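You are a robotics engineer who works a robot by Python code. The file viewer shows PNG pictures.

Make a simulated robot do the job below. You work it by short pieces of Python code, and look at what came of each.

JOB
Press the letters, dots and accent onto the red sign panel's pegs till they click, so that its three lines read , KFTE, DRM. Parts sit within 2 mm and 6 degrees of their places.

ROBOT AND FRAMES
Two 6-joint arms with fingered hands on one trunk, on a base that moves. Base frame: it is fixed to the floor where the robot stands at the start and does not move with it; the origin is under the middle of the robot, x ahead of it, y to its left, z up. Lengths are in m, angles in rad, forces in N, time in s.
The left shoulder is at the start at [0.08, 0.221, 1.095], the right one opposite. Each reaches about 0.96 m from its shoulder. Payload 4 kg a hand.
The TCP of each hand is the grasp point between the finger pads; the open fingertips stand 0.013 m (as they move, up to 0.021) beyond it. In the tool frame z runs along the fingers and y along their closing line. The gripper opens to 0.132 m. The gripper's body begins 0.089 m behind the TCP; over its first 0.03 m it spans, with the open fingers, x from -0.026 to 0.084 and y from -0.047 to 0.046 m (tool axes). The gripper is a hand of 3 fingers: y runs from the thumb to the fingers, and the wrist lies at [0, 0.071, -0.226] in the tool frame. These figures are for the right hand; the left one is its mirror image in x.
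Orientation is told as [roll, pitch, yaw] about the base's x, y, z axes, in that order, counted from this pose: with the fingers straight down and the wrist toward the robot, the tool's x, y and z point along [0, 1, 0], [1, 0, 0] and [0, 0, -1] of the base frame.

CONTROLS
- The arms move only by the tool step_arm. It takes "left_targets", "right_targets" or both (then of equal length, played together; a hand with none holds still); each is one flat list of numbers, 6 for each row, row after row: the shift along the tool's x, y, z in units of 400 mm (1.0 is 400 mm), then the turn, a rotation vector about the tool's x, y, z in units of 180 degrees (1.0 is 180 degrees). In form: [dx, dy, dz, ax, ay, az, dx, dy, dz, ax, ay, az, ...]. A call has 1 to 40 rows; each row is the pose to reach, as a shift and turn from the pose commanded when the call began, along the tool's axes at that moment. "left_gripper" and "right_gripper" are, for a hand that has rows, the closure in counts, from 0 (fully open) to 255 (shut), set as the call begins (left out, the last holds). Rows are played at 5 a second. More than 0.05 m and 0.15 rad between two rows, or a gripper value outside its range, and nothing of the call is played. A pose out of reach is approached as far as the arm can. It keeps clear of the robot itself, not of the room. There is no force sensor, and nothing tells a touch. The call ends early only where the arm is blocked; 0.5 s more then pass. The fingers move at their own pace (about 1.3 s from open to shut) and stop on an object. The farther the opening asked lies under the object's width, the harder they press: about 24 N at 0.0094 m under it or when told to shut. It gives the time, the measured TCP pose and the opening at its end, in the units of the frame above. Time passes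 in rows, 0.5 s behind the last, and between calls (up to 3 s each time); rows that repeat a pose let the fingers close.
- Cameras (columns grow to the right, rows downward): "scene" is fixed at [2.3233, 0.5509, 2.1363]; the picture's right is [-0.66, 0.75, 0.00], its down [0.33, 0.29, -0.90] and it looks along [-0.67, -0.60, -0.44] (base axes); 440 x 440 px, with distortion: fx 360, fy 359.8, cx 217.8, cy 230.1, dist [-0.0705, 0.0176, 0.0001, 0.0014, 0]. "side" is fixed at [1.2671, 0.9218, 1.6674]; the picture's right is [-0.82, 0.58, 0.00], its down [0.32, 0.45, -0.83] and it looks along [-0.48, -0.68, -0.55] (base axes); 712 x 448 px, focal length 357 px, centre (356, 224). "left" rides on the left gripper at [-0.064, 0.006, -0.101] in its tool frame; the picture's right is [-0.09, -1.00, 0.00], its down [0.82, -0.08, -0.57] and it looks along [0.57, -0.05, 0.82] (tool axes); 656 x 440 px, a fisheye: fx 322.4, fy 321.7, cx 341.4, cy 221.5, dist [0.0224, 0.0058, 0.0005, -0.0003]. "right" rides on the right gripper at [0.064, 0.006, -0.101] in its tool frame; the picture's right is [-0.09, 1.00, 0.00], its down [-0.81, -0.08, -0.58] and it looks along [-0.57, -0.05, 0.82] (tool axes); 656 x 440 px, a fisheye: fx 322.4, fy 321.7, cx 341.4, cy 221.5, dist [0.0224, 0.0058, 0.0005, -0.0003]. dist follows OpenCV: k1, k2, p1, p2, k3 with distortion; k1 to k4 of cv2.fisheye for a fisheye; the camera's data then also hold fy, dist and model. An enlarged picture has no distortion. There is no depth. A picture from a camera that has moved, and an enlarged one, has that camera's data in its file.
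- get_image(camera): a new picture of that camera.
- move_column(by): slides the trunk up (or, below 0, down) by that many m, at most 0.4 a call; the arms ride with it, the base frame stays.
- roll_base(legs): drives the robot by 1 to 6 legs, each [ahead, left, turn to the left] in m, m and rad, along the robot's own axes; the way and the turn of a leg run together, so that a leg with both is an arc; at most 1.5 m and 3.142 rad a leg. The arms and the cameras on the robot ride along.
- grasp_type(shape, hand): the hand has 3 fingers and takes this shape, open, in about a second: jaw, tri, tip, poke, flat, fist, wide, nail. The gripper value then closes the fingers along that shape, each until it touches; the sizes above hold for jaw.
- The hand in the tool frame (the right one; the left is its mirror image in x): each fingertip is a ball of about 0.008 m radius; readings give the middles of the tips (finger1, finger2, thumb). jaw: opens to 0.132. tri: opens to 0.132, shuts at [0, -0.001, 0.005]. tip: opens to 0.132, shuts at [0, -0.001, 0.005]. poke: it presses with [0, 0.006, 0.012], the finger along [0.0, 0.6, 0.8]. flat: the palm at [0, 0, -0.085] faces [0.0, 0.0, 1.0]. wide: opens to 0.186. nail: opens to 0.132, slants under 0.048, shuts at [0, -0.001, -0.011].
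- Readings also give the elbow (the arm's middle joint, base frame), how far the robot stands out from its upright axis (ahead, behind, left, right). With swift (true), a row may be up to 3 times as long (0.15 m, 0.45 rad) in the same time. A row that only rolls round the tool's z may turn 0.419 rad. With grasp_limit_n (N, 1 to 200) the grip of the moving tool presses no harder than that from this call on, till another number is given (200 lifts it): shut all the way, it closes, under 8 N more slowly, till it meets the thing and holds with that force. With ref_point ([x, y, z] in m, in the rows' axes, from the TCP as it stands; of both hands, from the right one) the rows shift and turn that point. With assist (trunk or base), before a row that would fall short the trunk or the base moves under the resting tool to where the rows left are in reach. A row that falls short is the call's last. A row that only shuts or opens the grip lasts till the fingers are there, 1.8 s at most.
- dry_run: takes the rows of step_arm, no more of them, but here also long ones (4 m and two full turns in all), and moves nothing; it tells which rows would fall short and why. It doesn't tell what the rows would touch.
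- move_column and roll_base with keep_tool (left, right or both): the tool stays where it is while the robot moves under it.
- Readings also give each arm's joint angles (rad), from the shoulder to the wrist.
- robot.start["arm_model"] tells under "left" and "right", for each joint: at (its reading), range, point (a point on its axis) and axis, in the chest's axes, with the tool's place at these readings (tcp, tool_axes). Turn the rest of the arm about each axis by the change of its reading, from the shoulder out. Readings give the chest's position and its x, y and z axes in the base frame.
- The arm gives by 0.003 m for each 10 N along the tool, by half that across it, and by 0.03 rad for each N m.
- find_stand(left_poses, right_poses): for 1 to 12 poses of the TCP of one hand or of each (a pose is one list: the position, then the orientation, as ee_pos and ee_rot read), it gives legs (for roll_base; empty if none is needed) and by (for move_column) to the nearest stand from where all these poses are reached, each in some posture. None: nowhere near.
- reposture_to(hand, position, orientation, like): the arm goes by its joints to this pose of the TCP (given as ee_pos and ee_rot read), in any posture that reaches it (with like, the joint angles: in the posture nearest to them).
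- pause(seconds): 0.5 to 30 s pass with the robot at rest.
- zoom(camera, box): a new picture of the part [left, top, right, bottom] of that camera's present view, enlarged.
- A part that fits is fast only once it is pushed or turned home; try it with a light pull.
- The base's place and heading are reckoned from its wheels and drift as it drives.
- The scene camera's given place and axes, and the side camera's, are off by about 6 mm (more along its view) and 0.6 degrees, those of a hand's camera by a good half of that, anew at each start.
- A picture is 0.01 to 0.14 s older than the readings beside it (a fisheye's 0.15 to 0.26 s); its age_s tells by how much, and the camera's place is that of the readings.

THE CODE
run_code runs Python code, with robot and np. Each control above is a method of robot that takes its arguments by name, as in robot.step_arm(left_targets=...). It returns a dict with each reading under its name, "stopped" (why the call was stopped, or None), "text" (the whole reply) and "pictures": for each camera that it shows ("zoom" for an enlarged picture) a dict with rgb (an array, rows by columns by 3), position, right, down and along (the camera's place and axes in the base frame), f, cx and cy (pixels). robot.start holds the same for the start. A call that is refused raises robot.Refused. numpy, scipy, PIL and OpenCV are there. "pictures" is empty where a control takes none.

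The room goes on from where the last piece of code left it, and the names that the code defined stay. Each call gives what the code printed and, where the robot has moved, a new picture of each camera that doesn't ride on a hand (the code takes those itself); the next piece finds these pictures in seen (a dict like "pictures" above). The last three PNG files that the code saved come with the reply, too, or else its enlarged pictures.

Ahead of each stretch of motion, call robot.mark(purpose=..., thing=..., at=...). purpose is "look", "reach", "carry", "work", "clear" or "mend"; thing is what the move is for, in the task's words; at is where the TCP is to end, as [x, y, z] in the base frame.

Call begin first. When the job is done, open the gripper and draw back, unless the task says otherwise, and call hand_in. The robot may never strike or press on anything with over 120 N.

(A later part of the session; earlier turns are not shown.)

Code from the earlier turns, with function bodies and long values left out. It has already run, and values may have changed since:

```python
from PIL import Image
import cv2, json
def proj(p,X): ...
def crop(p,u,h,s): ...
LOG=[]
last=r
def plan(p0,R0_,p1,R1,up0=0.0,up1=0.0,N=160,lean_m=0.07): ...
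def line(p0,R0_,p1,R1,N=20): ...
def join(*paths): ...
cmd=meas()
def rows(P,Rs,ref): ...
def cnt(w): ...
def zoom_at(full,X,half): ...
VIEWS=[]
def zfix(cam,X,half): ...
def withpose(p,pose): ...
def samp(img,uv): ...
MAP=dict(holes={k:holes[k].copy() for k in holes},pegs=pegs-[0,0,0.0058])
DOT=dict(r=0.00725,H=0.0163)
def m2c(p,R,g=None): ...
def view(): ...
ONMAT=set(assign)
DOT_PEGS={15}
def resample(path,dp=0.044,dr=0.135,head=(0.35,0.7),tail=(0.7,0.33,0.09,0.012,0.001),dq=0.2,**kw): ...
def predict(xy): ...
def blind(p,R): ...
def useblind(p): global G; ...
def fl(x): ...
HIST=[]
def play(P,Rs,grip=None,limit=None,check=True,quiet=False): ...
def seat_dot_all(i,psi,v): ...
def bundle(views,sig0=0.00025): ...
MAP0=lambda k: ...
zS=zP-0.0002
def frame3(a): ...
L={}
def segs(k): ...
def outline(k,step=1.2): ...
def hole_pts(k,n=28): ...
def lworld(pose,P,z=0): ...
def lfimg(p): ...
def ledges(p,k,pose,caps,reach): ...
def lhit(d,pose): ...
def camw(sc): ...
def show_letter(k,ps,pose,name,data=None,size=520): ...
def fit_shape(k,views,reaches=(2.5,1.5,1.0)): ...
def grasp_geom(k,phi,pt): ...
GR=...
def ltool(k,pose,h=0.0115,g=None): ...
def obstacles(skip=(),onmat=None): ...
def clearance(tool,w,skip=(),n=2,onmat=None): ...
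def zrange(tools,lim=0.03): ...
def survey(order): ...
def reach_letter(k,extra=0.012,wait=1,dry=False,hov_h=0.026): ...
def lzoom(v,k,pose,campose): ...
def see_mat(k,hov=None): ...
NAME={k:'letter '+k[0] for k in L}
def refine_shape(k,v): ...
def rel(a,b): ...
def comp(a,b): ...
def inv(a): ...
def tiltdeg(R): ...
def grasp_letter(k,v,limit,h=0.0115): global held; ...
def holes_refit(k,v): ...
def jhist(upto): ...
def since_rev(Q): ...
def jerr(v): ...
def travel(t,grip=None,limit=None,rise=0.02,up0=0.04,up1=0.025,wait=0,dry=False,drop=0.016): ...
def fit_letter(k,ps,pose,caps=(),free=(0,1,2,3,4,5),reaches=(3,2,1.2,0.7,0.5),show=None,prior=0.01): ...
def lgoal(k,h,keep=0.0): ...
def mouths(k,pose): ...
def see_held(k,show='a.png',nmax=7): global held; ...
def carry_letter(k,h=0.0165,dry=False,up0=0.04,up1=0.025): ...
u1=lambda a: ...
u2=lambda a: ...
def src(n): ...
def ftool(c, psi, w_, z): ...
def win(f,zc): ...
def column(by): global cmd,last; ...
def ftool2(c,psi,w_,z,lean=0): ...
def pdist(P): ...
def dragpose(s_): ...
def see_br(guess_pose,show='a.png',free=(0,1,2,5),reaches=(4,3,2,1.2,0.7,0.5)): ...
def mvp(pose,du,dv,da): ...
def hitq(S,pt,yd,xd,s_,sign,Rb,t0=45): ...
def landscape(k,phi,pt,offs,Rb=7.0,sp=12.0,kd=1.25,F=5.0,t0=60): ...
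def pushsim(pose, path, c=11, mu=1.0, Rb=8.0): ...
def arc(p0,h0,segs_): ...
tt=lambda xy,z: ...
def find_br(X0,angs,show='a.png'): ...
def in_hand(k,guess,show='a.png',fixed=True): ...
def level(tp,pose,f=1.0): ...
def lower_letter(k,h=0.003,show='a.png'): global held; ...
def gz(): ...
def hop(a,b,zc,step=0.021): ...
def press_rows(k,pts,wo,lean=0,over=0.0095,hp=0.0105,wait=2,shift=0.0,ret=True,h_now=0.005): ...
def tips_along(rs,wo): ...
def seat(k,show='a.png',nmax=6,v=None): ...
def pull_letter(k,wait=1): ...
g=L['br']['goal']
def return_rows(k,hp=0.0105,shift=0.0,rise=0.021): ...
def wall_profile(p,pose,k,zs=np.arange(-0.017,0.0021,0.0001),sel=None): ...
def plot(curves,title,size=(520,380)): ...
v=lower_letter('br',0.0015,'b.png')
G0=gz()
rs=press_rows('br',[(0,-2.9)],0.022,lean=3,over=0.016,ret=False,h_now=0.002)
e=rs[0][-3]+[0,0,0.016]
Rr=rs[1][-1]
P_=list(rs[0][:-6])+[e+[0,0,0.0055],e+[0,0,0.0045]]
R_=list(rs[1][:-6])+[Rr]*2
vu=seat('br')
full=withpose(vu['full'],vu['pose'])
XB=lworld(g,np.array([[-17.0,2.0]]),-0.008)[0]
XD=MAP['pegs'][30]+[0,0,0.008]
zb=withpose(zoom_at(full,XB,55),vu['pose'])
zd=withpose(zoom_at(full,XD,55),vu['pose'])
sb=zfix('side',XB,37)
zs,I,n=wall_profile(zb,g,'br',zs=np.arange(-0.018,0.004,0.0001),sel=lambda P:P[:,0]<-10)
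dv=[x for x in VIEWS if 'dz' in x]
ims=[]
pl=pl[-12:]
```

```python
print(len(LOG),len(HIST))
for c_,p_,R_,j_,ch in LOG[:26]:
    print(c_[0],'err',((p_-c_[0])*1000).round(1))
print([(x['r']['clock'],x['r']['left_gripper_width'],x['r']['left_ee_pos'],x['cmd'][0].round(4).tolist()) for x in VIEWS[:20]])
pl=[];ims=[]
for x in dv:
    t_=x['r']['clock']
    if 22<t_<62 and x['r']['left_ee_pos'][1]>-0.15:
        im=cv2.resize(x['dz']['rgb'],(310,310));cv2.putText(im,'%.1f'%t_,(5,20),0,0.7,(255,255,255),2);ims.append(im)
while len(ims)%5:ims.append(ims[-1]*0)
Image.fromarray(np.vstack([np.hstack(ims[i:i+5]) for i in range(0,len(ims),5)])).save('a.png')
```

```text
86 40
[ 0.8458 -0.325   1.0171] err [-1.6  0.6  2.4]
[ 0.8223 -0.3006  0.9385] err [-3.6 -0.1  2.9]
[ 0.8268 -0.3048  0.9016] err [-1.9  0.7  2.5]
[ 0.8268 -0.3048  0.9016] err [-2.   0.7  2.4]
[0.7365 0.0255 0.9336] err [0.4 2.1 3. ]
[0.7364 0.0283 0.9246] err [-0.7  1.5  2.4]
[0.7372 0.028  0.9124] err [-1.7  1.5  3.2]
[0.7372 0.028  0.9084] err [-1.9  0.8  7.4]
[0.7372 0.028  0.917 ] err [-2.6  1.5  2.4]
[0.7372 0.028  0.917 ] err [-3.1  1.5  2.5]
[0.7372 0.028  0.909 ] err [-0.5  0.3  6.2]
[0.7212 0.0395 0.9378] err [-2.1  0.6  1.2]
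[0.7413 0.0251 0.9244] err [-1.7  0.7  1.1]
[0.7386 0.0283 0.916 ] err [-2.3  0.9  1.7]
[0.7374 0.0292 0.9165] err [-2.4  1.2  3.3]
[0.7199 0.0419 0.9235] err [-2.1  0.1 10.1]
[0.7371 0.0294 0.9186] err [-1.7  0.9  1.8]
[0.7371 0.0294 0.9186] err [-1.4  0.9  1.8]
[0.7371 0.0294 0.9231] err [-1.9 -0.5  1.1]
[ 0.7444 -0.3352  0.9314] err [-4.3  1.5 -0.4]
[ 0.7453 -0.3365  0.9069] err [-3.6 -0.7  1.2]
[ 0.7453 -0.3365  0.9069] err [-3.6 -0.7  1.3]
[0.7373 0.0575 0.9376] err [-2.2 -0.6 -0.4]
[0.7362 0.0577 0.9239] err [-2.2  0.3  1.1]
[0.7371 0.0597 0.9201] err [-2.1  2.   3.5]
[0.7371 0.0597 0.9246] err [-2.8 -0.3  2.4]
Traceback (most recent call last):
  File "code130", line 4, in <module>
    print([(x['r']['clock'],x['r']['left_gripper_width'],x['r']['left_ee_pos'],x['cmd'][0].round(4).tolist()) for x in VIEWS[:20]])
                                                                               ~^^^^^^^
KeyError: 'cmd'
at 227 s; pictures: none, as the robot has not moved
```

```python
ims=[]
for x in dv:
    t_=x['r']['clock']
    if 22<t_<62 and x['r']['left_ee_pos'][1]>-0.15:
        im=cv2.resize(x['dz']['rgb'],(310,310));cv2.putText(im,'%.1f z%.4f w%.1f'%(t_,x['r']['left_ee_pos'][2],x['r']['left_gripper_width']*1000),(5,20),0,0.6,(255,255,255),2);ims.append(im)
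while len(ims)%5:ims.append(ims[-1]*0)
Image.fromarray(np.vstack([np.hstack(ims[i:i+5]) for i in range(0,len(ims),5)])).save('a.png')
ims=[]
for x in dv:
    t_=x['r']['clock']
    if t_>55 and x['r']['left_ee_pos'][1]>-0.15 and x['r']['left_gripper_width']>0.02 or t_ in(60.5,78.3,96.1,116.5,140.0,160.4):
        im=cv2.resize(x['dz']['rgb'],(310,310));cv2.putText(im,'%.1f z%.4f w%.1f'%(t_,x['r']['left_ee_pos'][2],x['r']['left_gripper_width']*1000),(5,20),0,0.6,(255,255,255),2);ims.append(im)
while len(ims)%5:ims.append(ims[-1]*0)
Image.fromarray(np.vstack([np.hstack(ims[i:i+5]) for i in range(0,len(ims),5)])).save('b.png')
```

```text
at 227 s; pictures: a.png, b.png
```

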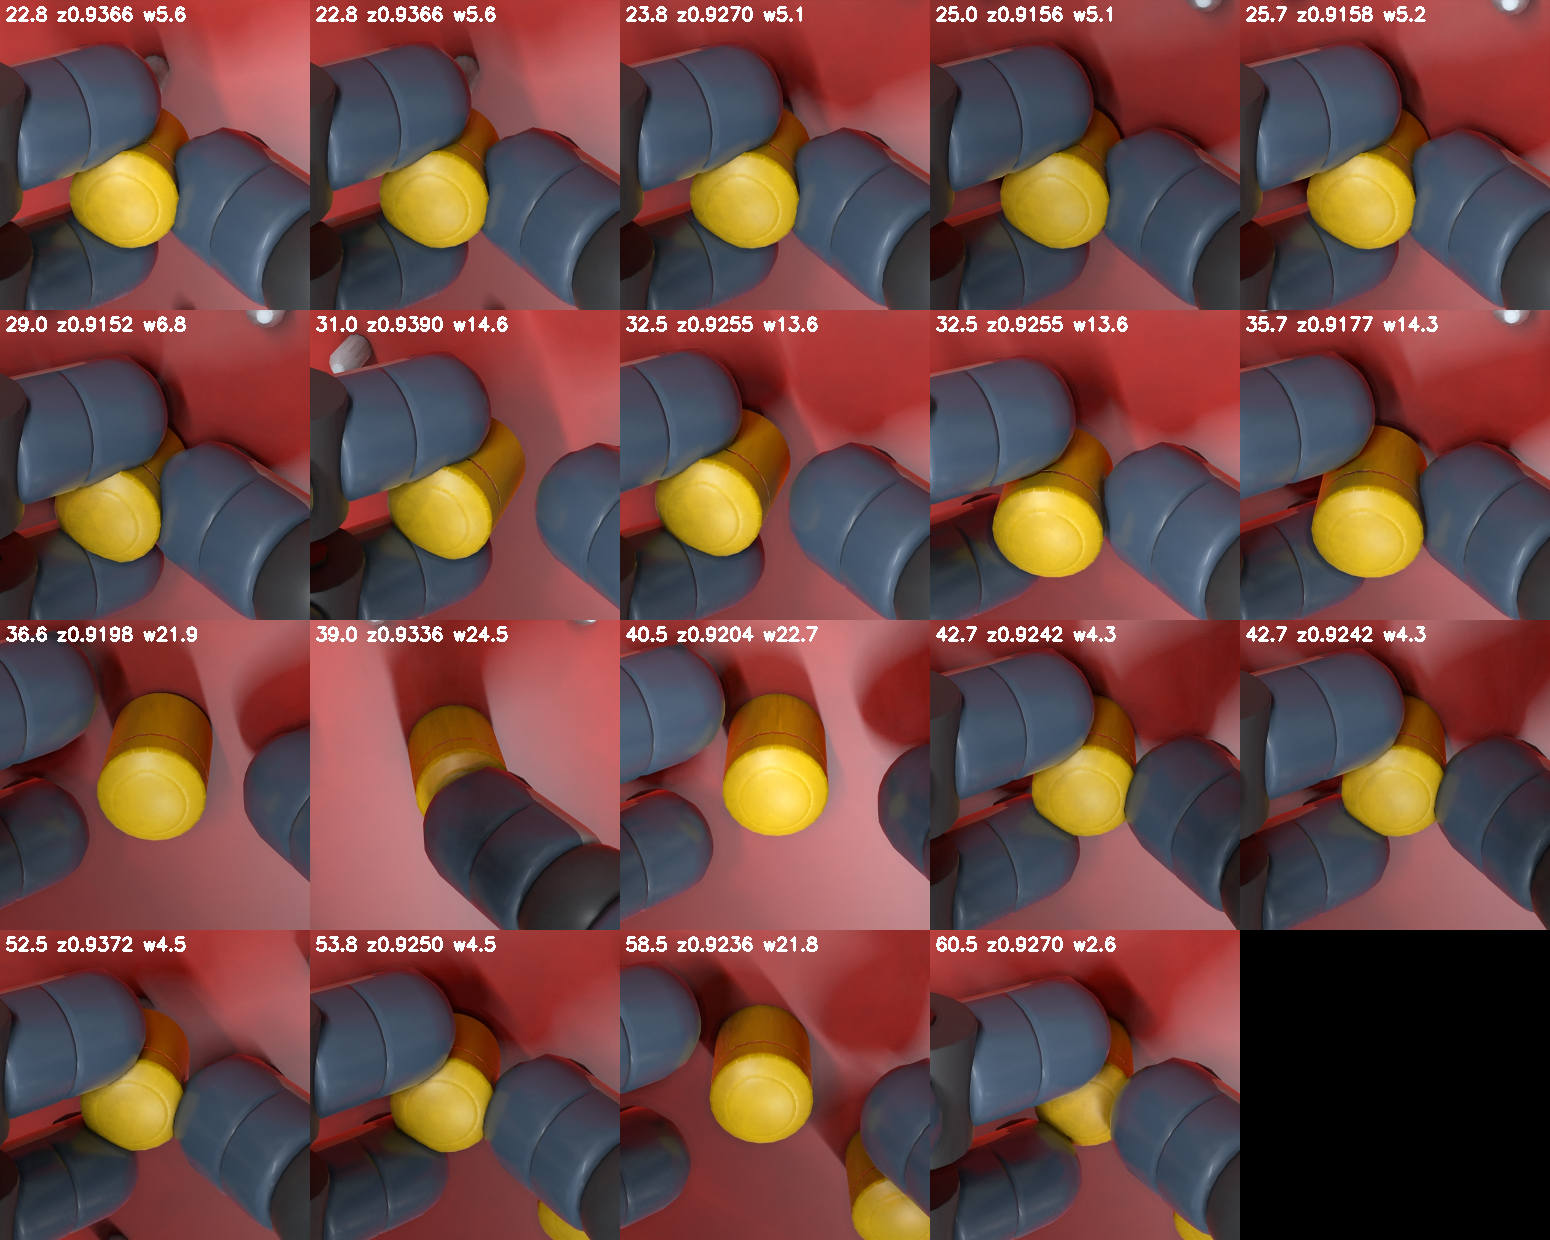

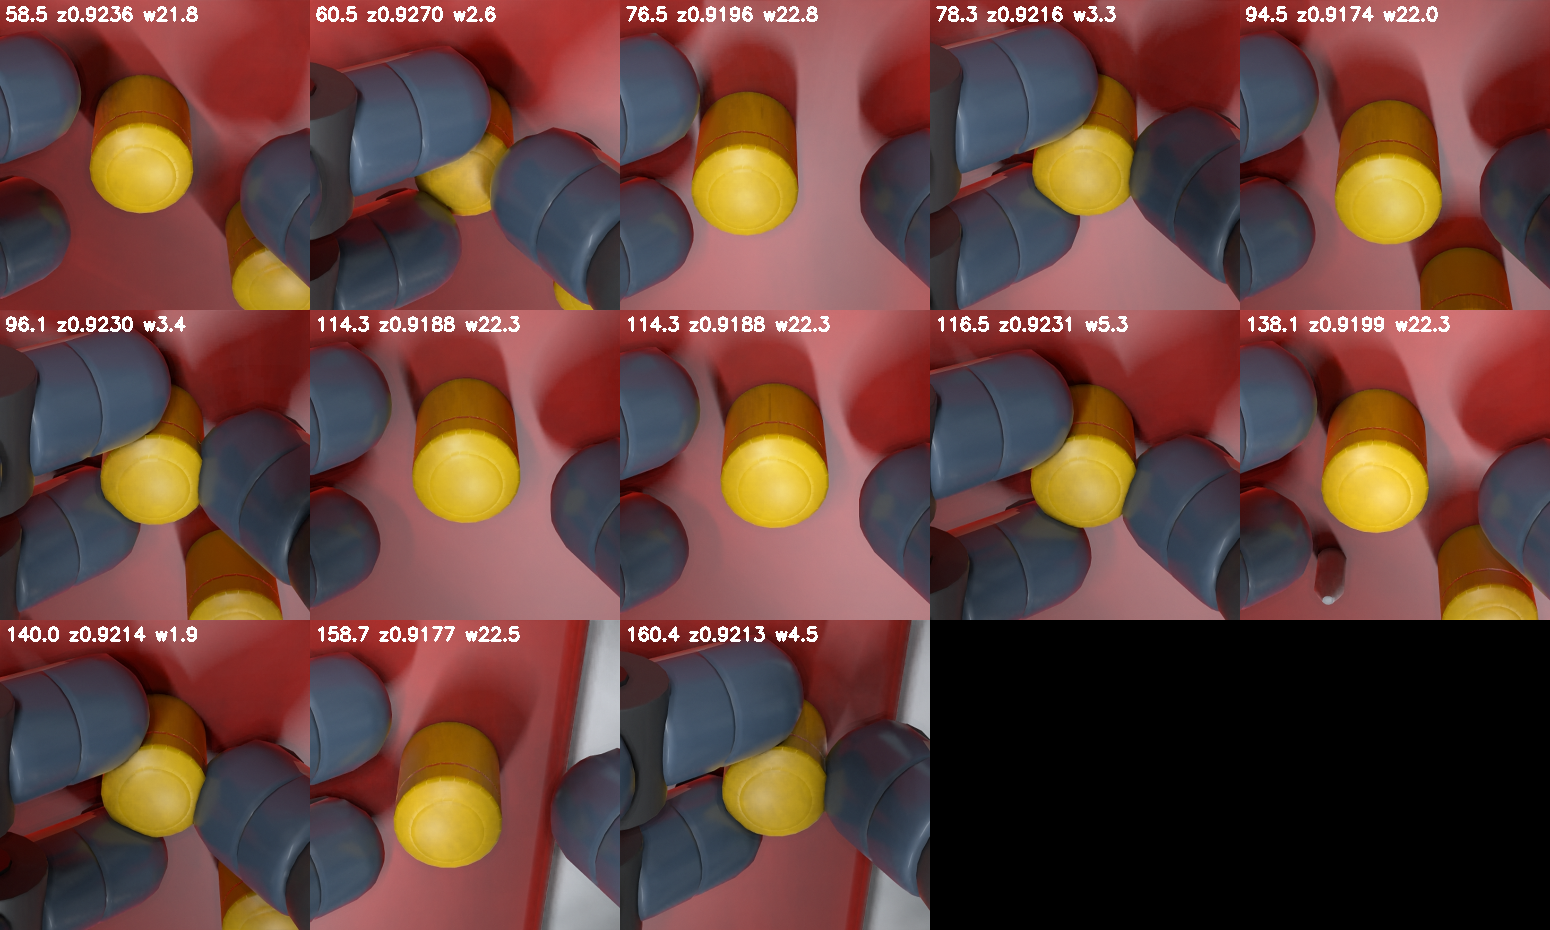

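```python
G=dict(G0);Rr=cmd[1]
robot.mark(purpose='work',thing=NAME['br'],at=fl(e))
P_=[e+[0,0,dz] for dz in(-0.001,-0.008,-0.013,-0.015,-0.0145,-0.006,0.005,0.011)]
play(np.array(P_),[Rr]*len(P_))
ONMAT.discard('br');g=L['br']['goal']
robot.mark(purpose='clear',thing=NAME['br'],at=fl(cmd[0]+[0,0,0.09]))
column(0.09);useblind(cmd[0]-predict(cmd[0][:2]))
vb=seat('br')
survey(['O','C','I','G','F','R','K','E','T'])
rs=reach_letter('O',dry=True,wait=0);print(len(rs[0]))
```

```text
rows 8 stopped None t 229.3 pos [ 0.9198 -0.0836  0.9422] err mm [-1.4  0.5  2.3] rot err [-0.05  0.08  0.03] w 0.0222 chest 1.3682
chest 1.3682 > [0.0493, -0.203, 1.4561] stopped None err mm [-2.4 -1.2  2.2] t 231.1
tool in map [ 0.9147 -0.0762  1.0314] yaw 162.18 lean [0.92 3.04] cmd-map mm [ 6.6 -7.9 -1.6] [-0.04 -0.14  0.05]
hand z  [[0.14, 0.39, 0.66], [0.22, 0.08, 0.46]] tilt [ 1.  -0.7] [(79, 56)] [0.05]
fixed z [[-0.04, 0.16, 1.17], [0.04, -0.16, 1.17]] tilt [0. 0.] [(83, 56), (83, 56)] [0.17, 0.24]
all     [[0.22, 0.56, 1.28], [0.3, 0.25, 1.11]] tilt [ 0.9 -1.1] [(79, 56), (83, 56), (83, 56)] [0.04, 0.21, 0.26]
refs 22 tips [[-0.0111, 0.0187, 0.005], [0.0129, 0.0194, 0.0053], [0.0001, -0.0199, 0.0045]]
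O c [0.7 0. ] w 44.8 (0, 0, 0) 0.0 yaw 112>-91 trunk (np.float64(1.3), np.float64(1.58)) (np.float64(1.3), np.float64(1.58))
     mat [(60.8, 'D', 'f2'), (91.7, 'F', 'th')] panel [(6.1, ('p', 14), 'f1'), (22.3, ('D', 24), 'f2')]
C c [0.4 0.4] w 44.1 (14, -14, 0) 0.0 yaw 159>-91 trunk (np.float64(1.3), np.float64(1.58)) (np.float64(1.3), np.float64(1.46))
     mat [(30.7, 'U1', 'f2'), (54.0, 'R', 'th')] panel [(20.3, ('p', 29), 'f2'), (20.4, ('p', 28), 'f1')]
I c [0.5 0. ] w 11.0 (0, 0, 0) 0.0 yaw 154>-91 trunk (np.float64(1.3), np.float64(1.58)) (np.float64(1.3), np.float64(1.49))
     mat [(30.1, 'G', 'f2'), (51.7, 'K', 'f1')] panel [(15.4, 'C', 'th'), (17.8, ('p', 31), 'f2')]
G c [-0.9  8.3] w 43.1 (5, -8, 8) 0.5 yaw -179>-83 trunk (np.float64(1.3), np.float64(1.58)) (np.float64(1.3), np.float64(1.47))
     mat [(47.6, 'U2', 'f1'), (49.5, 'U1', 'f2')] panel [(14.4, 'I', 'th'), (14.7, 'br', 'f2')]
F c [-1.9 17. ] w 42.7 (4, -4, -8) -0.0 yaw 176>-110 trunk (np.float64(1.3), np.float64(1.57)) (np.float64(1.3), np.float64(1.58))
     mat [(64.4, 'R', 'f2'), (71.3, 'K', 'f1')] panel [(4.7, ('D', 24), 'th'), (5.3, 'O', 'th')]
R c [  0.1 -10.5] w 44.3 (14, -12, 0) 0.1 yaw 128>-91 trunk (np.float64(1.43), np.float64(1.5)) (np.float64(1.33), np.float64(1.58))
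     mat [(145.7, 'K', 'f1'), (170.2, 'U1', 'f2')] panel [(4.6, ('p', 3), 'f2'), (8.6, ('p', 13), 'th')]
K c [-8.8  0. ] w 27.5 (0, 0, 44) 0.1 yaw 175>89 trunk (np.float64(1.3), np.float64(1.58)) (np.float64(1.45), np.float64(1.48))
     mat [(55.5, 'D', 'f1'), (67.1, 'M', 'f1')] panel [(13.3, 'O', 'th'), (36.0, ('D', 25), 'th')]
E c [-4.8  0.2] w 36.0 (0, 0, 0) 0.0 yaw 75>89 trunk (np.float64(1.3), np.float64(1.58)) (np.float64(1.42), np.float64(1.58))
     mat [(7.7, 'U2', 'f2'), (86.1, 'U1', 'th')] panel [(18.7, ('p', 8), 'f2'), (26.1, ('D', 4), 'f2')]
T c [-0.7 -6. ] w 10.9 (0, 0, 0) -0.0 yaw 150>89 trunk (np.float64(1.44), np.float64(1.58)) (np.float64(1.46), np.float64(1.58))
     mat [(65.3, 'M', 'th'), (134.8, 'D', 'th')] panel [(11.7, 'E', 'th'), (17.0, 'F', 'f1')]
0 [ 0.9212 -0.0841  1.0381] yaw 162 lean 3 [ 1.3254  0.6599  1.2623  0.3014 -1.3491  2.6609]
2 [ 0.9076 -0.119   1.0563] yaw 157 lean 3 [ 1.2814  0.6254  1.3776  0.3292 -1.4357  2.6445]
4 [ 0.8786 -0.1929  1.0368] yaw 145 lean 2 [ 1.1786  0.525   1.488   0.3939 -1.4678  2.5623]
6 [ 0.8504 -0.265   1.0103] yaw 133 lean 1 [ 1.0662  0.4475  1.5315  0.4534 -1.4627  2.4647]
8 [ 0.8228 -0.3354  0.9791] yaw 121 lean 0 [ 0.9464  0.3967  1.5147  0.5066 -1.4319  2.3512]
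10 [ 0.8065 -0.377   0.9543] yaw 113 lean 0 [ 0.8722  0.3792  1.4668  0.5368 -1.3943  2.2698]
12 [ 0.8043 -0.3826  0.937 ] yaw 112 lean 0 [ 0.862   0.3725  1.4259  0.5448 -1.3562  2.2382]
14 [ 0.8043 -0.3826  0.9311] yaw 112 lean 0 [ 0.862   0.3706  1.4114  0.5467 -1.3422  2.2295]
16 [ 0.8043 -0.3826  0.9305] yaw 112 lean 0 [ 0.862   0.3705  1.41    0.5469 -1.3408  2.2286]
every row is in reach
left fingertips at the last pose, as now bent (base frame): [[0.807, -0.36, 0.928], [0.784, -0.369, 0.928], [0.81, -0.401, 0.929]]
17
at 231 s; pictures: scene, side, a.png
```

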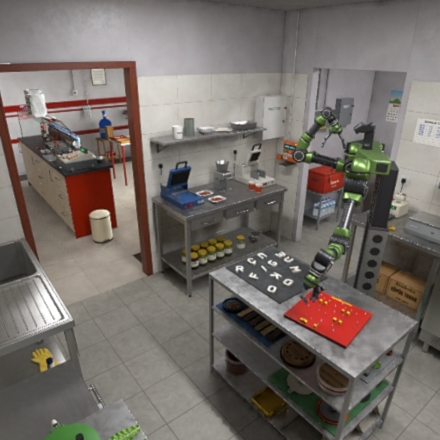

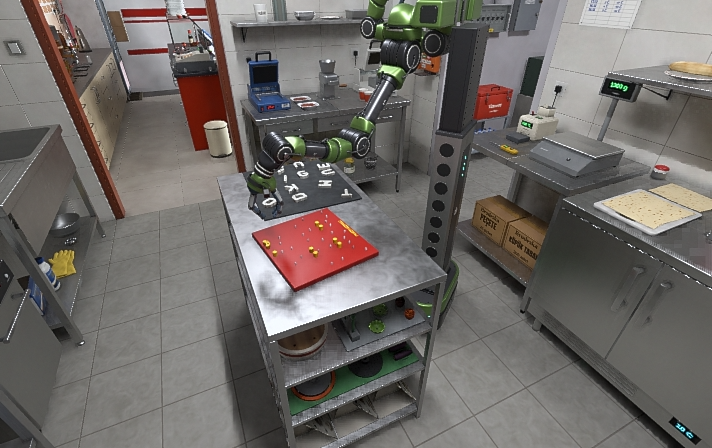

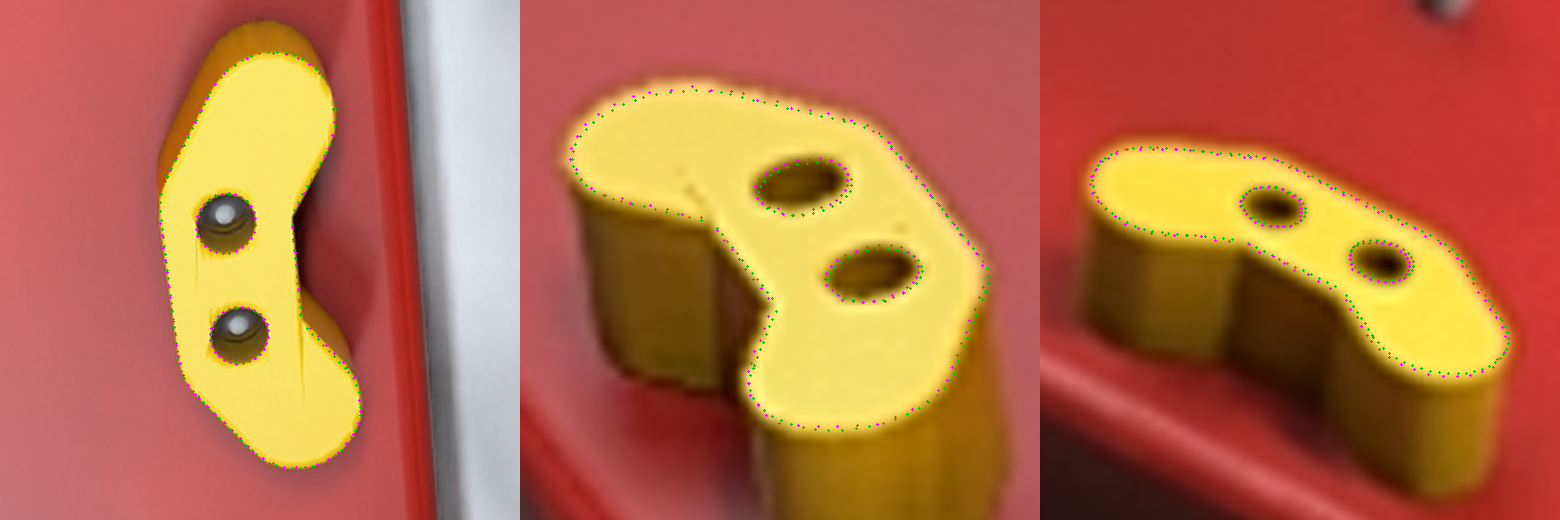

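```python
HG=0.0097
def reach_letter(k,extra=0.012,wait=1,dry=False,hov_h=0.026,high=False,**kw):
    g=ltool(k,L[k]['mat'],HG);hov=(g[0]+[0,0,hov_h],g[1]);t=blind(*hov);w=GR[k]['w']+extra
    if dry: return travel(t,wait=wait,dry=True,**kw)
    robot.mark(purpose='reach',thing=NAME[k],at=fl(blind(*g)[0]))
    if high:
        post=line(t[0]+[0,0,0.016],t[1],t[0],t[1],N=6)
        play(*resample(join(plan(cmd[0],cmd[1],post[0][0],t[1],0,0.025),post),head=(0.25,0.55,0.8),tail=(0.75,0.5,0.3,0.18,0.1,0.045,0.012,0.002)),grip=cnt(w))
    else: travel(t,grip=cnt(w),wait=wait,**kw)
    useblind(hov[0]);return see_mat(k,hov)
print(NAME)
v=reach_letter('O',high=True)
holes_refit('O',v);refine_shape('O',v)
```

```text
{'D': 'letter D', 'U2': 'letter U', 'R': 'letter R', 'U1': 'letter U', 'M': 'letter M', 'K': 'letter K', 'O': 'letter O', 'F': 'letter F', 'T': 'letter T', 'E': 'letter E', 'C': 'letter Ç', 'I': 'letter I', 'G': 'letter G', 'br': 'accent'}
rows 16 stopped None t 234.5 pos [ 0.8028 -0.3832  0.9319] err mm [-1.5 -0.6  3.2] rot err [ 0.26 -0.02 -0.2 ] w 0.0561 chest 1.4585
seen O.0:0.04 O.1:0.02 D.1:0.05 R.1:0.07 G.0:0.02 K.0:0.04 K.1:0.00 I.0:0.01 I.1:0.03 G.0:0.02 G.1:0.02
tool in map [ 0.7994 -0.372   0.933 ] yaw 112.35 lean [0.3  0.02] cmd-map mm [  4.9 -10.6  -4.3] [-0.3  -0.02  0.09]
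letter seen off by mm [-0.36 -0.05 -0.41] [0.   0.   0.07] {'n': [(212, 56)], 'res': [0.31], 'grow': [0.32, -0.05]}
hover off by [ 0.8 -0.8  1.1]
holes moved [[0.04, 0.01], [0.01, -0.02]] spacing 47.56 pegs 47.69
goal angle -1.26
on plane: off [-0.18  0.05  0.  ] -0.01 nodes moved 0.29 r 6.11
free fit off [-0.05 -0.02 -0.09] [-0.12  0.   -0.  ] {'n': [(213, 56)], 'res': [0.03], 'grow': [0.03, -0.02]}
at 235 s; pictures: scene, side, a.png
```

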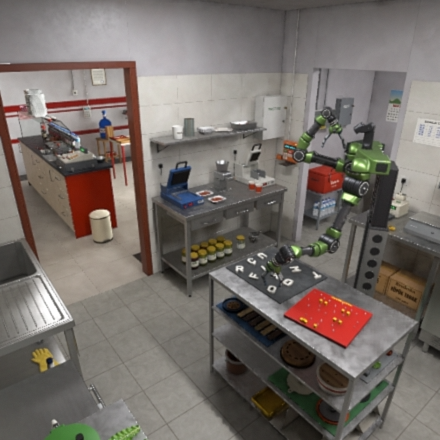

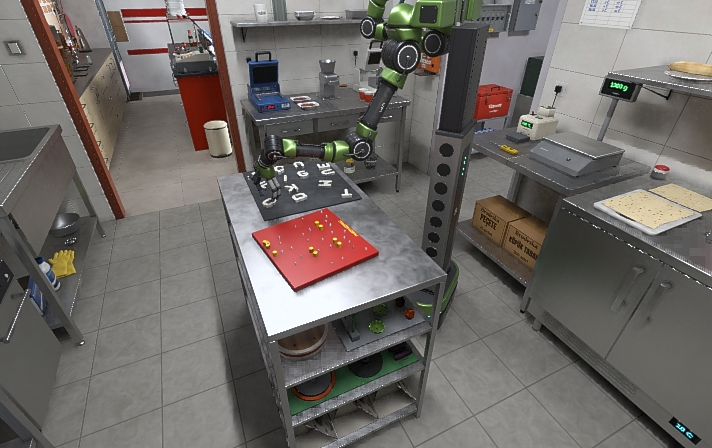

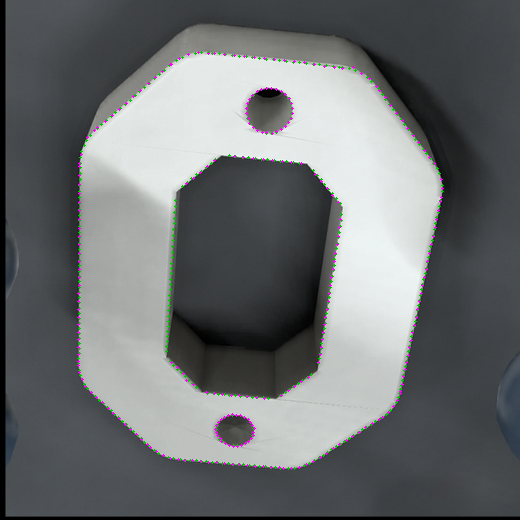

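```python
print(L['O']['holes'].round(2),L['O']['nodes'].round(1).tolist())
w=grasp_letter('O',v,4,HG)
rs=carry_letter('O',dry=True);print(len(rs[0]))
```

```text
[[  0.3  -23.88]
 [  0.24  23.68]] [[-16.6, -15.0], [-16.6, 14.8], [-7.8, -23.8], [-7.7, 23.7], [8.2, -23.9], [8.2, 23.7], [17.1, -15.0], [17.1, 14.8]]
rows 1 stopped None t 236.9 pos [ 0.8016 -0.3828  0.9035] err mm [-1.7 -1.1  1.9] rot err [-0.    0.14 -0.22] w 0.0431 chest 1.4585
tool in map [ 0.7985 -0.3723  0.906 ] yaw 112.33 lean [-0.33  0.05] cmd-map mm [ 4.8 -9.4 -4.4] [ 0.03 -0.07  0.19]
off wanted [ 0.1 -1.2  0.2] 7 tips [[-0.012, 0.03, 0.005], [0.012, 0.0311, 0.0053], [0.0001, -0.031, 0.0045]]
letter moved [ 0.4  -1.33  0.41] [-0.2  0.  -0.9] {'n': [(207, 56)], 'res': [0.03], 'grow': [0.03, -0.02]}
ball centres over its bottom [8.9 8.6 9.5]
0 [ 0.8033 -0.3817  0.9104] yaw 113 lean 0 [ 0.8673  0.3604  1.3585  0.5618 -1.2886  2.1916]
2 [ 0.8027 -0.3673  0.9386] yaw 105 lean 0 [ 0.9036  0.3738  1.4203  0.6103 -1.4347  2.0987]
4 [ 0.8015 -0.3356  0.947 ] yaw 90 lean 2 [ 0.9763  0.3849  1.4257  0.6977 -1.6227  1.8238]
6 [ 0.8004 -0.3053  0.9517] yaw 76 lean 7 [ 1.0377  0.3676  1.4638  0.7272 -1.772   1.5422]
8 [ 0.7994 -0.2771  0.955 ] yaw 62 lean 15 [ 1.0873  0.3228  1.5386  0.6955 -1.8731  1.2519]
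10 [ 0.7984 -0.2505  0.9573] yaw 49 lean 23 [ 1.1266  0.2616  1.6296  0.6079 -1.9238  0.9543]
12 [ 0.7974 -0.2239  0.9592] yaw 37 lean 32 [ 1.1562  0.1969  1.7159  0.4728 -1.9299  0.657 ]
14 [ 0.7963 -0.1949  0.9607] yaw 23 lean 37 [ 1.1754  0.1556  1.7711  0.293  -1.9323  0.372 ]
16 [ 0.7952 -0.1646  0.9619] yaw 9 lean 40 [ 1.186   0.1346  1.7994  0.0867 -1.9283  0.1032]
18 [ 0.794  -0.1338  0.9626] yaw -6 lean 40 [ 1.1935  0.1381  1.7971 -0.1284 -1.929  -0.1604]
20 [ 0.7929 -0.1037  0.9629] yaw -20 lean 37 [ 1.2053  0.1642  1.7656 -0.3317 -1.9306 -0.4327]
22 [ 0.7918 -0.0753  0.9627] yaw -33 lean 30 [ 1.2265  0.2159  1.7023 -0.5028 -1.9342 -0.7222]
24 [ 0.7908 -0.0489  0.9621] yaw -46 lean 22 [ 1.2577  0.2847  1.6124 -0.6292 -1.9229 -1.0223]
26 [ 0.7899 -0.0226  0.9609] yaw -58 lean 13 [ 1.2981  0.3506  1.5167 -0.7052 -1.8698 -1.3197]
28 [0.7888 0.0052 0.9588] yaw -72 lean 5 [ 1.3485  0.4013  1.4356 -0.7241 -1.7702 -1.6087]
30 [0.7878 0.0318 0.9547] yaw -85 lean 1 [ 1.4021  0.4172  1.4012 -0.6906 -1.6376 -1.8523]
32 [0.7874 0.0439 0.9471] yaw -91 lean 0 [ 1.4283  0.4122  1.3875 -0.662  -1.5563 -1.9475]
34 [0.7874 0.0439 0.9347] yaw -91 lean 0 [ 1.4283  0.4085  1.3571 -0.6626 -1.5294 -1.9265]
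36 [0.7874 0.0439 0.9322] yaw -91 lean 0 [ 1.4283  0.4079  1.3507 -0.6628 -1.5239 -1.9222]
37 [0.7874 0.0439 0.9321] yaw -91 lean 0 [ 1.4283  0.4078  1.3505 -0.6628 -1.5237 -1.9221]
every row is in reach
left fingertips at the last pose, as now bent (base frame): [[0.773, 0.014, 0.929], [0.797, 0.014, 0.929], [0.786, 0.074, 0.93]]
38
at 237 s; pictures: scene, side, b.png
```

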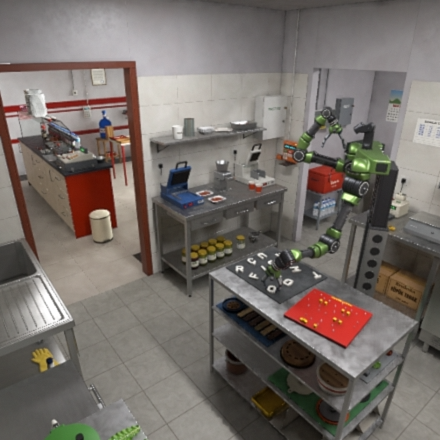

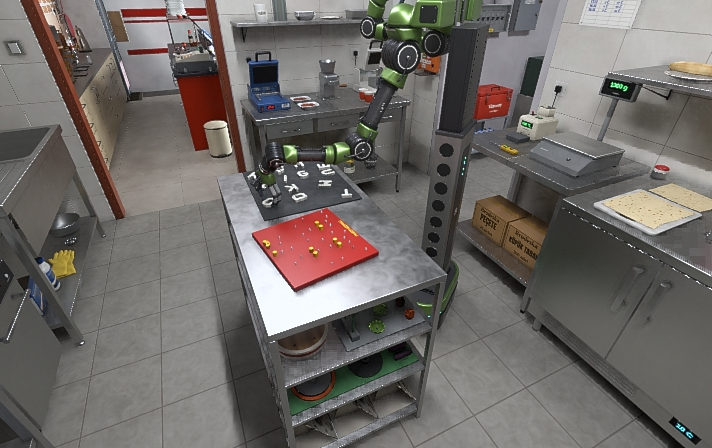

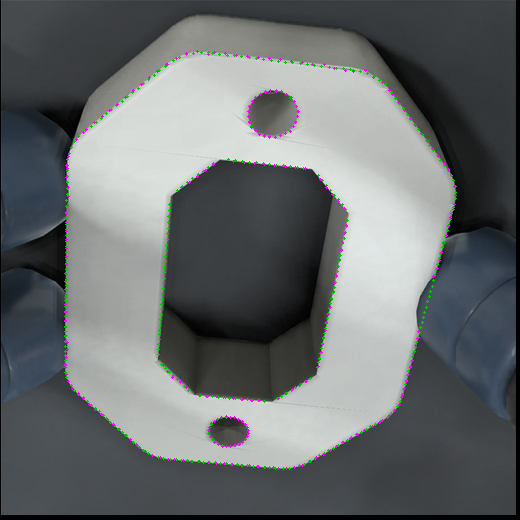

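```python
v=carry_letter('O');print(last['left_gripper_width'])
```

```text
rows 38 stopped None t 244.7 pos [0.785  0.0441 0.9342] err mm [-2.4  0.2  2.1] rot err [ 0.12 -0.11  0.26] w 0.043 chest 1.4581
tool in map [0.7821 0.0511 0.9359] yaw -90.30 lean [ 0.02 -0.19] cmd-map mm [ 5.2 -7.2 -3.8] [ 0.08  0.13 -0.2 ]
hand: mouths-pegs [[0.39, -1.62, 17.6], [0.27, -1.42, 17.73]] tilt [ 0.1 -0.1] {'n': [(183, 56)], 'res': [0.03], 'grow': [0.03, -0.01]}
all:  mouths-pegs [[0.75, -1.59, 16.99], [0.62, -1.42, 17.39]] tilt [-0.  -0.5] {'n': [(185, 56), (139, 28), (220, 56)], 'res': [0.07, 0.25, 0.18], 'grow': [0.08, -0.02, 0.13, 0.01, -0.0, 0.06]}
refs 10 slid in hand [0.24 0.51 0.31] static offset [ 5.6 -8.2 -2.7] tips [[-0.012, 0.03, 0.005], [0.012, 0.0311, 0.0053], [0.0001, -0.031, 0.0045]]
0.043
at 245 s; pictures: scene, side, a.png
```

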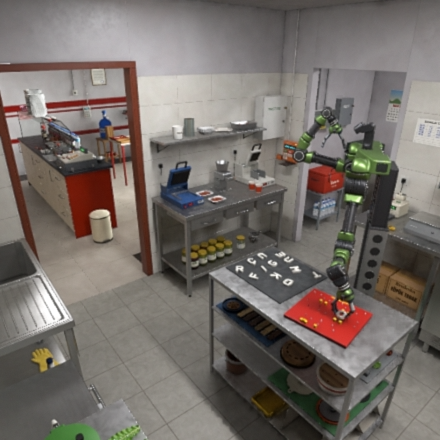

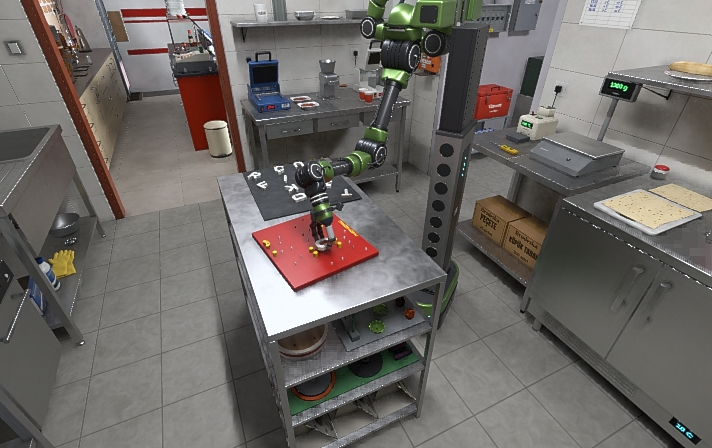

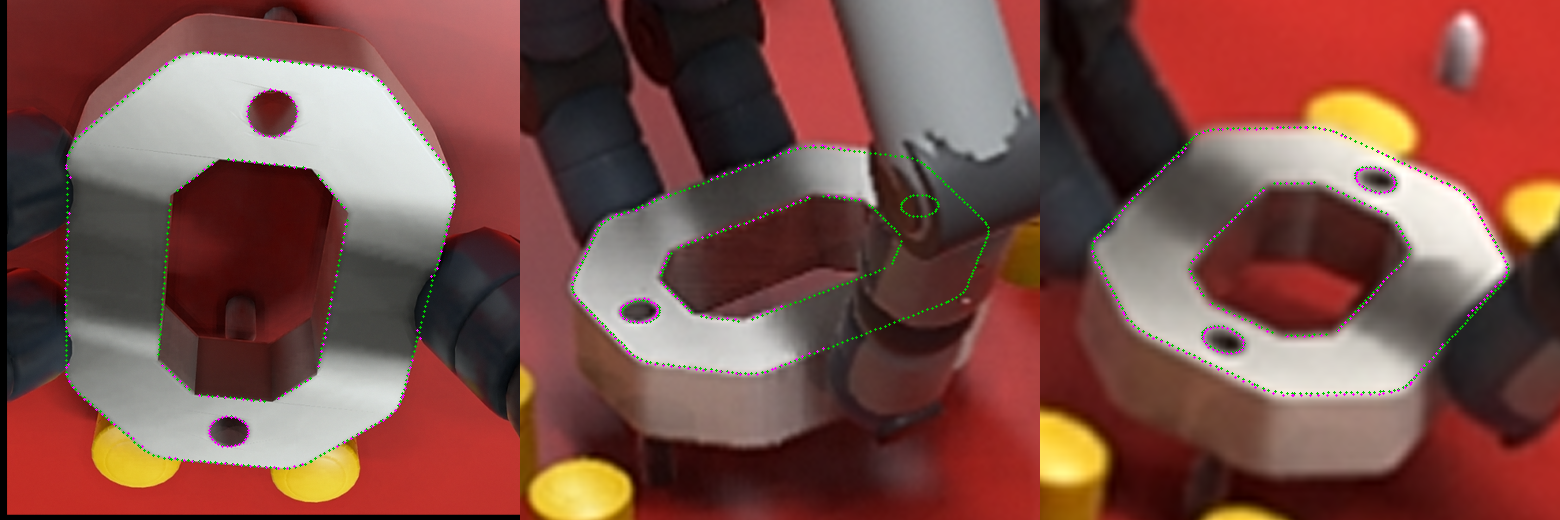

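```python
k='O';v=lower_letter(k,0.0025,'b.png')
assert abs(v['m'][:,2]).max()<6.5 and abs(v['m'][:,:2]).max()<1.3
wo=GR[k]['w']+0.009;G0=gz()
rs=press_rows(k,[L[k]['holes'][0]+[3,0],L[k]['holes'][1]+[3,-1]],wo,lean=9,over=0.0105,h_now=0.003)
T=tips_along(rs,wo)
for p_,t_ in zip(rs[0],T): print(p_,'thumb in part',((t_[2]-L[k]['goal'][0])@L[k]['goal'][1]*1000).round(1),'finger z',((t_[:2,2]-zS)*1000).round(1))
print(robot.dry_run(left_targets=rows(*rs,cmd))['text'][:200])
```

```text
tool in map [0.7824 0.0524 0.9211] yaw -90.77 lean [0.08 0.65] cmd-map mm [ 4.4 -7.1 -3.6] [ 0.06 -0.23  0.07]
hand: mouths-pegs [[0.16, -0.04, 3.51], [0.02, -0.17, 2.54]] tilt [-0.   1.2] {'n': [(197, 56)], 'res': [0.03], 'grow': [0.03, -0.01]}
all:  mouths-pegs [[0.52, 0.02, 2.85], [0.39, -0.15, 2.21]] tilt [0.  0.8] {'n': [(198, 56), (145, 28), (225, 56)], 'res': [0.06, 0.15, 0.2], 'grow': [0.07, -0.02, 0.02, 0.01, -0.02, 0.05]}
refs 7 slid in hand [-0.24 -0.08 -0.14] static offset [ 5.6 -8.2 -2.7] tips [[-0.012, 0.03, 0.005], [0.012, 0.0311, 0.0053], [0.0001, -0.031, 0.0045]]
[0.7868 0.0454 0.9176] thumb in part [-35.4   0.5  -1.8] finger z [11.3 11.2]
[0.7868 0.0454 0.9184] thumb in part [-35.4   0.5  -1. ] finger z [12.1 12. ]
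[0.7868 0.0454 0.9305] thumb in part [-35.4   0.5  11. ] finger z [24.1 24. ]
[0.7837 0.0407 0.9361] thumb in part [-30.6  -2.4  16. ] finger z [30.4 30.3]
[0.7776 0.0317 0.9385] thumb in part [-21.2  -8.2  17. ] finger z [34.1 34.1]
[0.7704 0.021  0.9403] thumb in part [-10.  -15.1  17.3] finger z [37.4 37.5]
[0.7643 0.0119 0.941 ] thumb in part [ -0.6 -20.9  16.7] finger z [39.4 39.6]
[0.7612 0.0073 0.938 ] thumb in part [  4.3 -23.9  13. ] finger z [37.  37.2]
[0.7612 0.0073 0.931 ] thumb in part [  4.3 -23.9   6. ] finger z [30.  30.2]
[0.7612 0.0073 0.9247] thumb in part [  4.3 -23.9  -0.3] finger z [23.7 23.9]
[0.7612 0.0073 0.9235] thumb in part [  4.3 -23.9  -1.5] finger z [22.5 22.7]
[0.7612 0.0073 0.9241] thumb in part [  4.3 -23.9  -0.9] finger z [23.1 23.3]
[0.7612 0.0073 0.9325] thumb in part [  4.3 -23.9   7.5] finger z [31.5 31.7]
[0.7669 0.0072 0.9411] thumb in part [  4.3 -18.2  16.1] finger z [40.2 40.4]
[0.7779 0.007  0.9422] thumb in part [ 4.3 -7.2 17.2] finger z [41.3 41.5]
[0.791  0.0067 0.9425] thumb in part [ 4.3  6.  17.5] finger z [41.6 41.8]
[0.8021 0.0065 0.9419] thumb in part [ 4.3 17.  16.8] finger z [40.9 41.1]
[0.8077 0.0063 0.938 ] thumb in part [ 4.3 22.7 13. ] finger z [37.  37.2]
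[0.8077 0.0063 0.931 ] thumb in part [ 4.3 22.7  6. ] finger z [30.  30.2]
[0.8077 0.0063 0.9247] thumb in part [ 4.3 22.7 -0.3] finger z [23.7 23.9]
[0.8077 0.0063 0.9235] thumb in part [ 4.3 22.7 -1.5] finger z [22.5 22.7]
[0.8077 0.0063 0.9241] thumb in part [ 4.3 22.7 -0.9] finger z [23.1 23.3]
[0.8077 0.0063 0.9325] thumb in part [ 4.3 22.7  7.5] finger z [31.5 31.7]
[0.8051 0.0111 0.9396] thumb in part [-0.6 19.9 15.2] finger z [37.9 38.1]
[0.7999 0.0203 0.9391] thumb in part [-10.   14.5  16. ] finger z [36.2 36.4]
[0.7937 0.0313 0.9377] thumb in part [-21.2   8.1  16.2] finger z [33.2 33.4]
[0.7886 0.0405 0.9358] thumb in part [-30.5   2.8  15.6] finger z [30.  30.2]
[0.7859 0.0453 0.931 ] thumb in part [-35.3   0.   11.5] finger z [24.5 24.7]
[0.7859 0.0453 0.9227] thumb in part [-35.3   0.    3.2] finger z [16.2 16.4]
[0.7859 0.0453 0.9177] thumb in part [-35.3   0.   -1.8] finger z [11.2 11.4]
[0.7859 0.0453 0.9167] thumb in part [-35.3   0.   -2.8] finger z [10.2 10.4]
every row is in reach
left fingertips at the last pose, as now bent (base frame): [[0.772, 0.016, 0.914], [0.796, 0.015, 0.914], [0.785, 0.076, 0.915]]
at 246 s; pictures: scene, side, b.png
```

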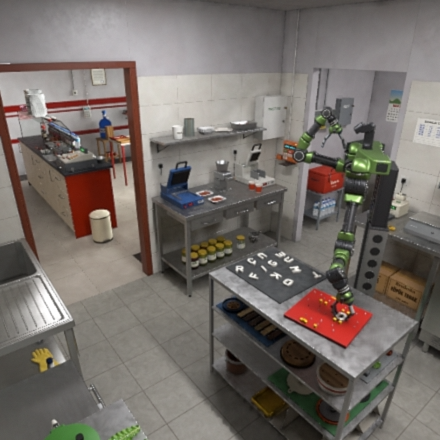

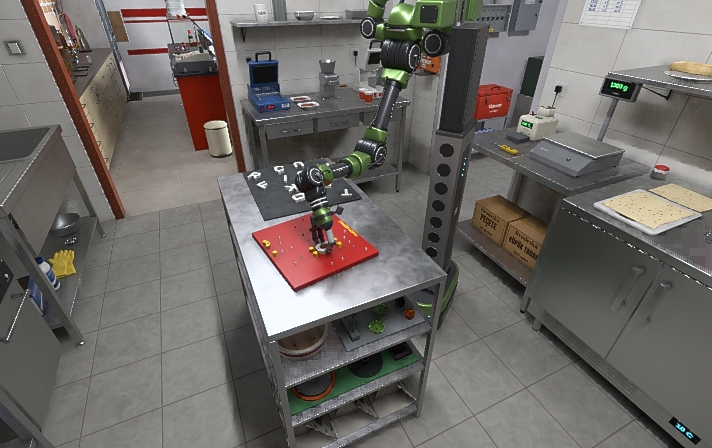

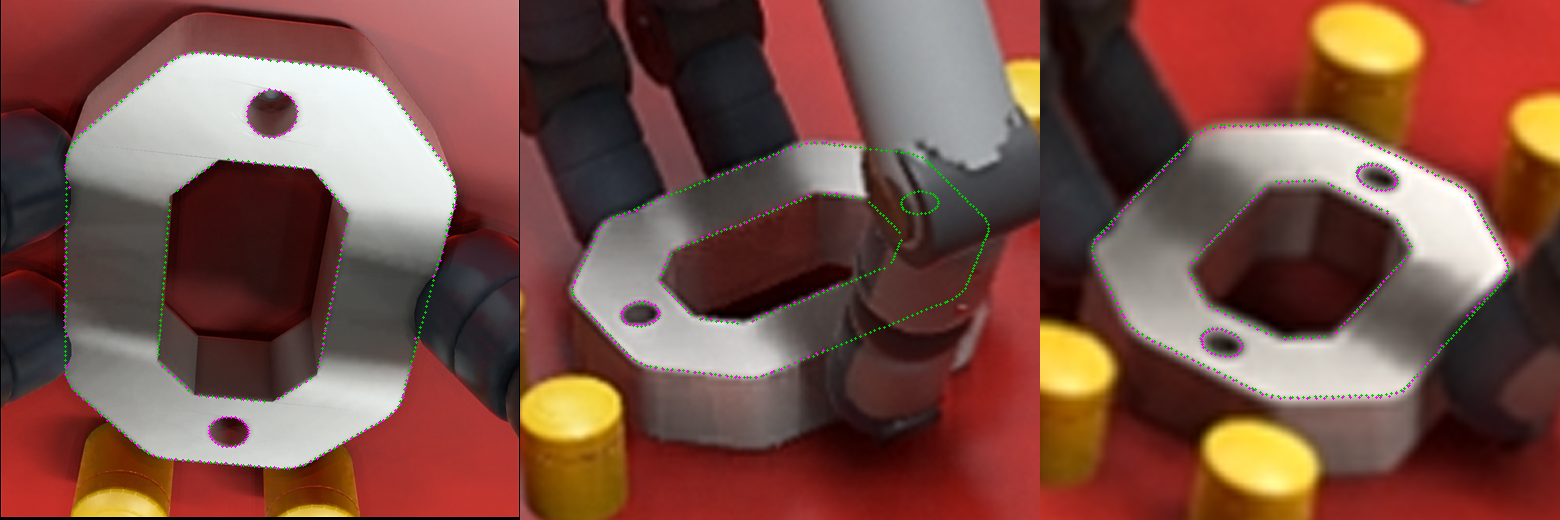

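```python
robot.mark(purpose='work',thing=NAME[k],at=fl(rs[0][10]+[0,0,0.0105]))
play(np.vstack([rs[0][:8],rs[0][7]-[0,0,0.0003]]),rs[1][:8]+[rs[1][7]],grip=cnt(wo))
vo0=seat(k)
```

```text
rows 9 stopped None t 248.9 pos [0.7602 0.0079 0.9412] err mm [-1.   0.6  3.5] rot err [0.   0.17 0.04] w 0.0533 chest 1.4581
tool in map [0.7586 0.0159 0.9423] yaw -91.24 lean [-8.67  0.03] cmd-map mm [ 2.6 -8.6 -4.6] [-0.27 -0.07  0.03]
hand z  [[0.23, -0.09, 1.51], [0.1, -0.09, 2.07]] tilt [-0.4 -0.7] [(129, 35)] [0.15]
fixed z [[0.06, -0.0, 2.23], [-0.06, 0.0, 2.23]] tilt [0. 0.] [(209, 50), (208, 44)] [0.27, 0.2]
all     [[0.14, -0.15, 2.0], [0.01, -0.37, 1.96]] tilt [0.1 0. ] [(140, 33), (210, 51), (211, 45)] [0.04, 0.21, 0.17]
refs 7 tips [[-0.0117, 0.0341, 0.0046], [0.0118, 0.0354, 0.0042], [0.0003, -0.0364, 0.0045]]
at 249 s; pictures: scene, side, a.png
```

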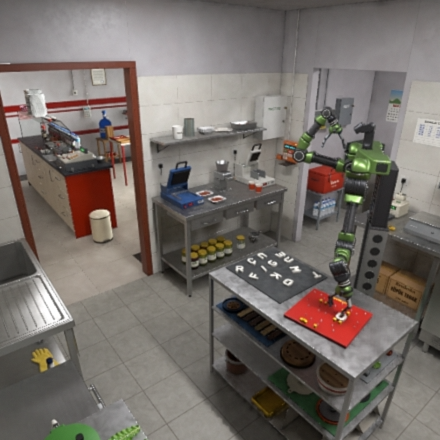

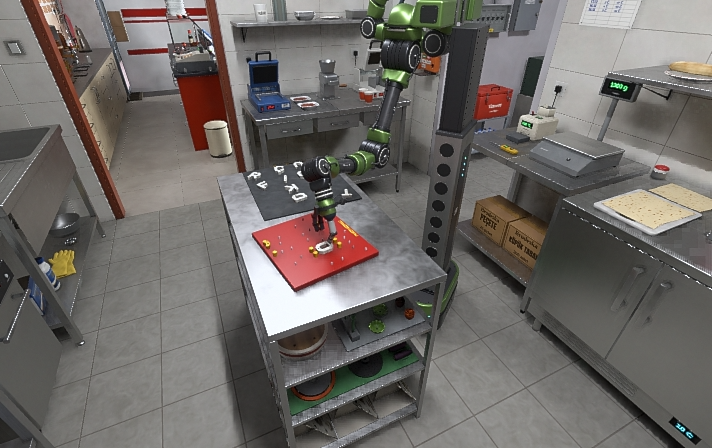

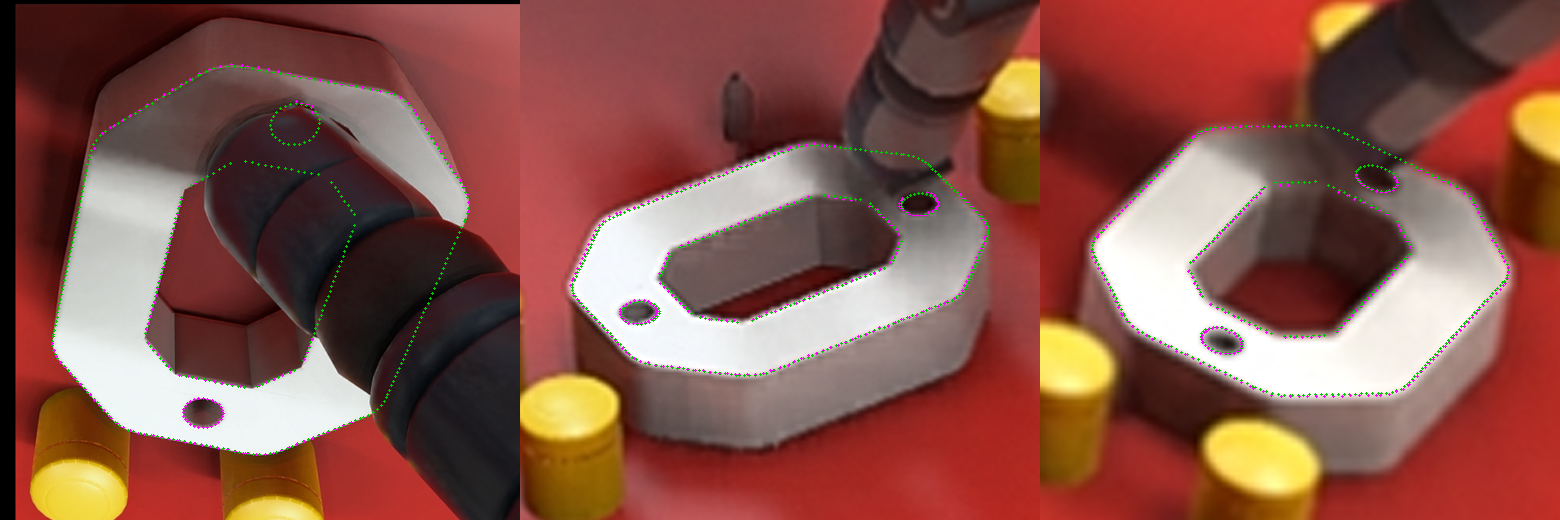

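```python
G=dict(G0)
play(np.vstack([rs[0][8:18],rs[0][17]-[0,0,0.0003]]),rs[1][8:18]+[rs[1][17]])
vo1=seat(k)
```

```text
rows 11 stopped None t 251.3 pos [0.8056 0.0065 0.9402] err mm [-2.1  0.2  2.5] rot err [-0.05  0.23  0.03] w 0.0538 chest 1.4581
tool in map [0.8014 0.0146 0.9413] yaw -91.18 lean [-9.08  0.29] cmd-map mm [ 6.3 -8.2 -3.6] [ 0.14 -0.34  0.  ]
hand z  [[0.01, -0.01, 0.72], [-0.12, -0.01, 0.53]] tilt [-0.   0.2] [(166, 28)] [0.06]
fixed z [[0.06, -0.0, 1.06], [-0.06, 0.0, 1.06]] tilt [0. 0.] [(185, 56), (158, 25)] [0.15, 0.19]
all     [[-0.13, 0.07, 1.06], [-0.27, -0.23, 0.77]] tilt [0.  0.4] [(166, 28), (185, 56), (159, 25)] [0.03, 0.16, 0.17]
refs 11 tips [[-0.0117, 0.0341, 0.0046], [0.0118, 0.0354, 0.0042], [0.0002, -0.0368, 0.0045]]
at 251 s; pictures: scene, side, a.png
```

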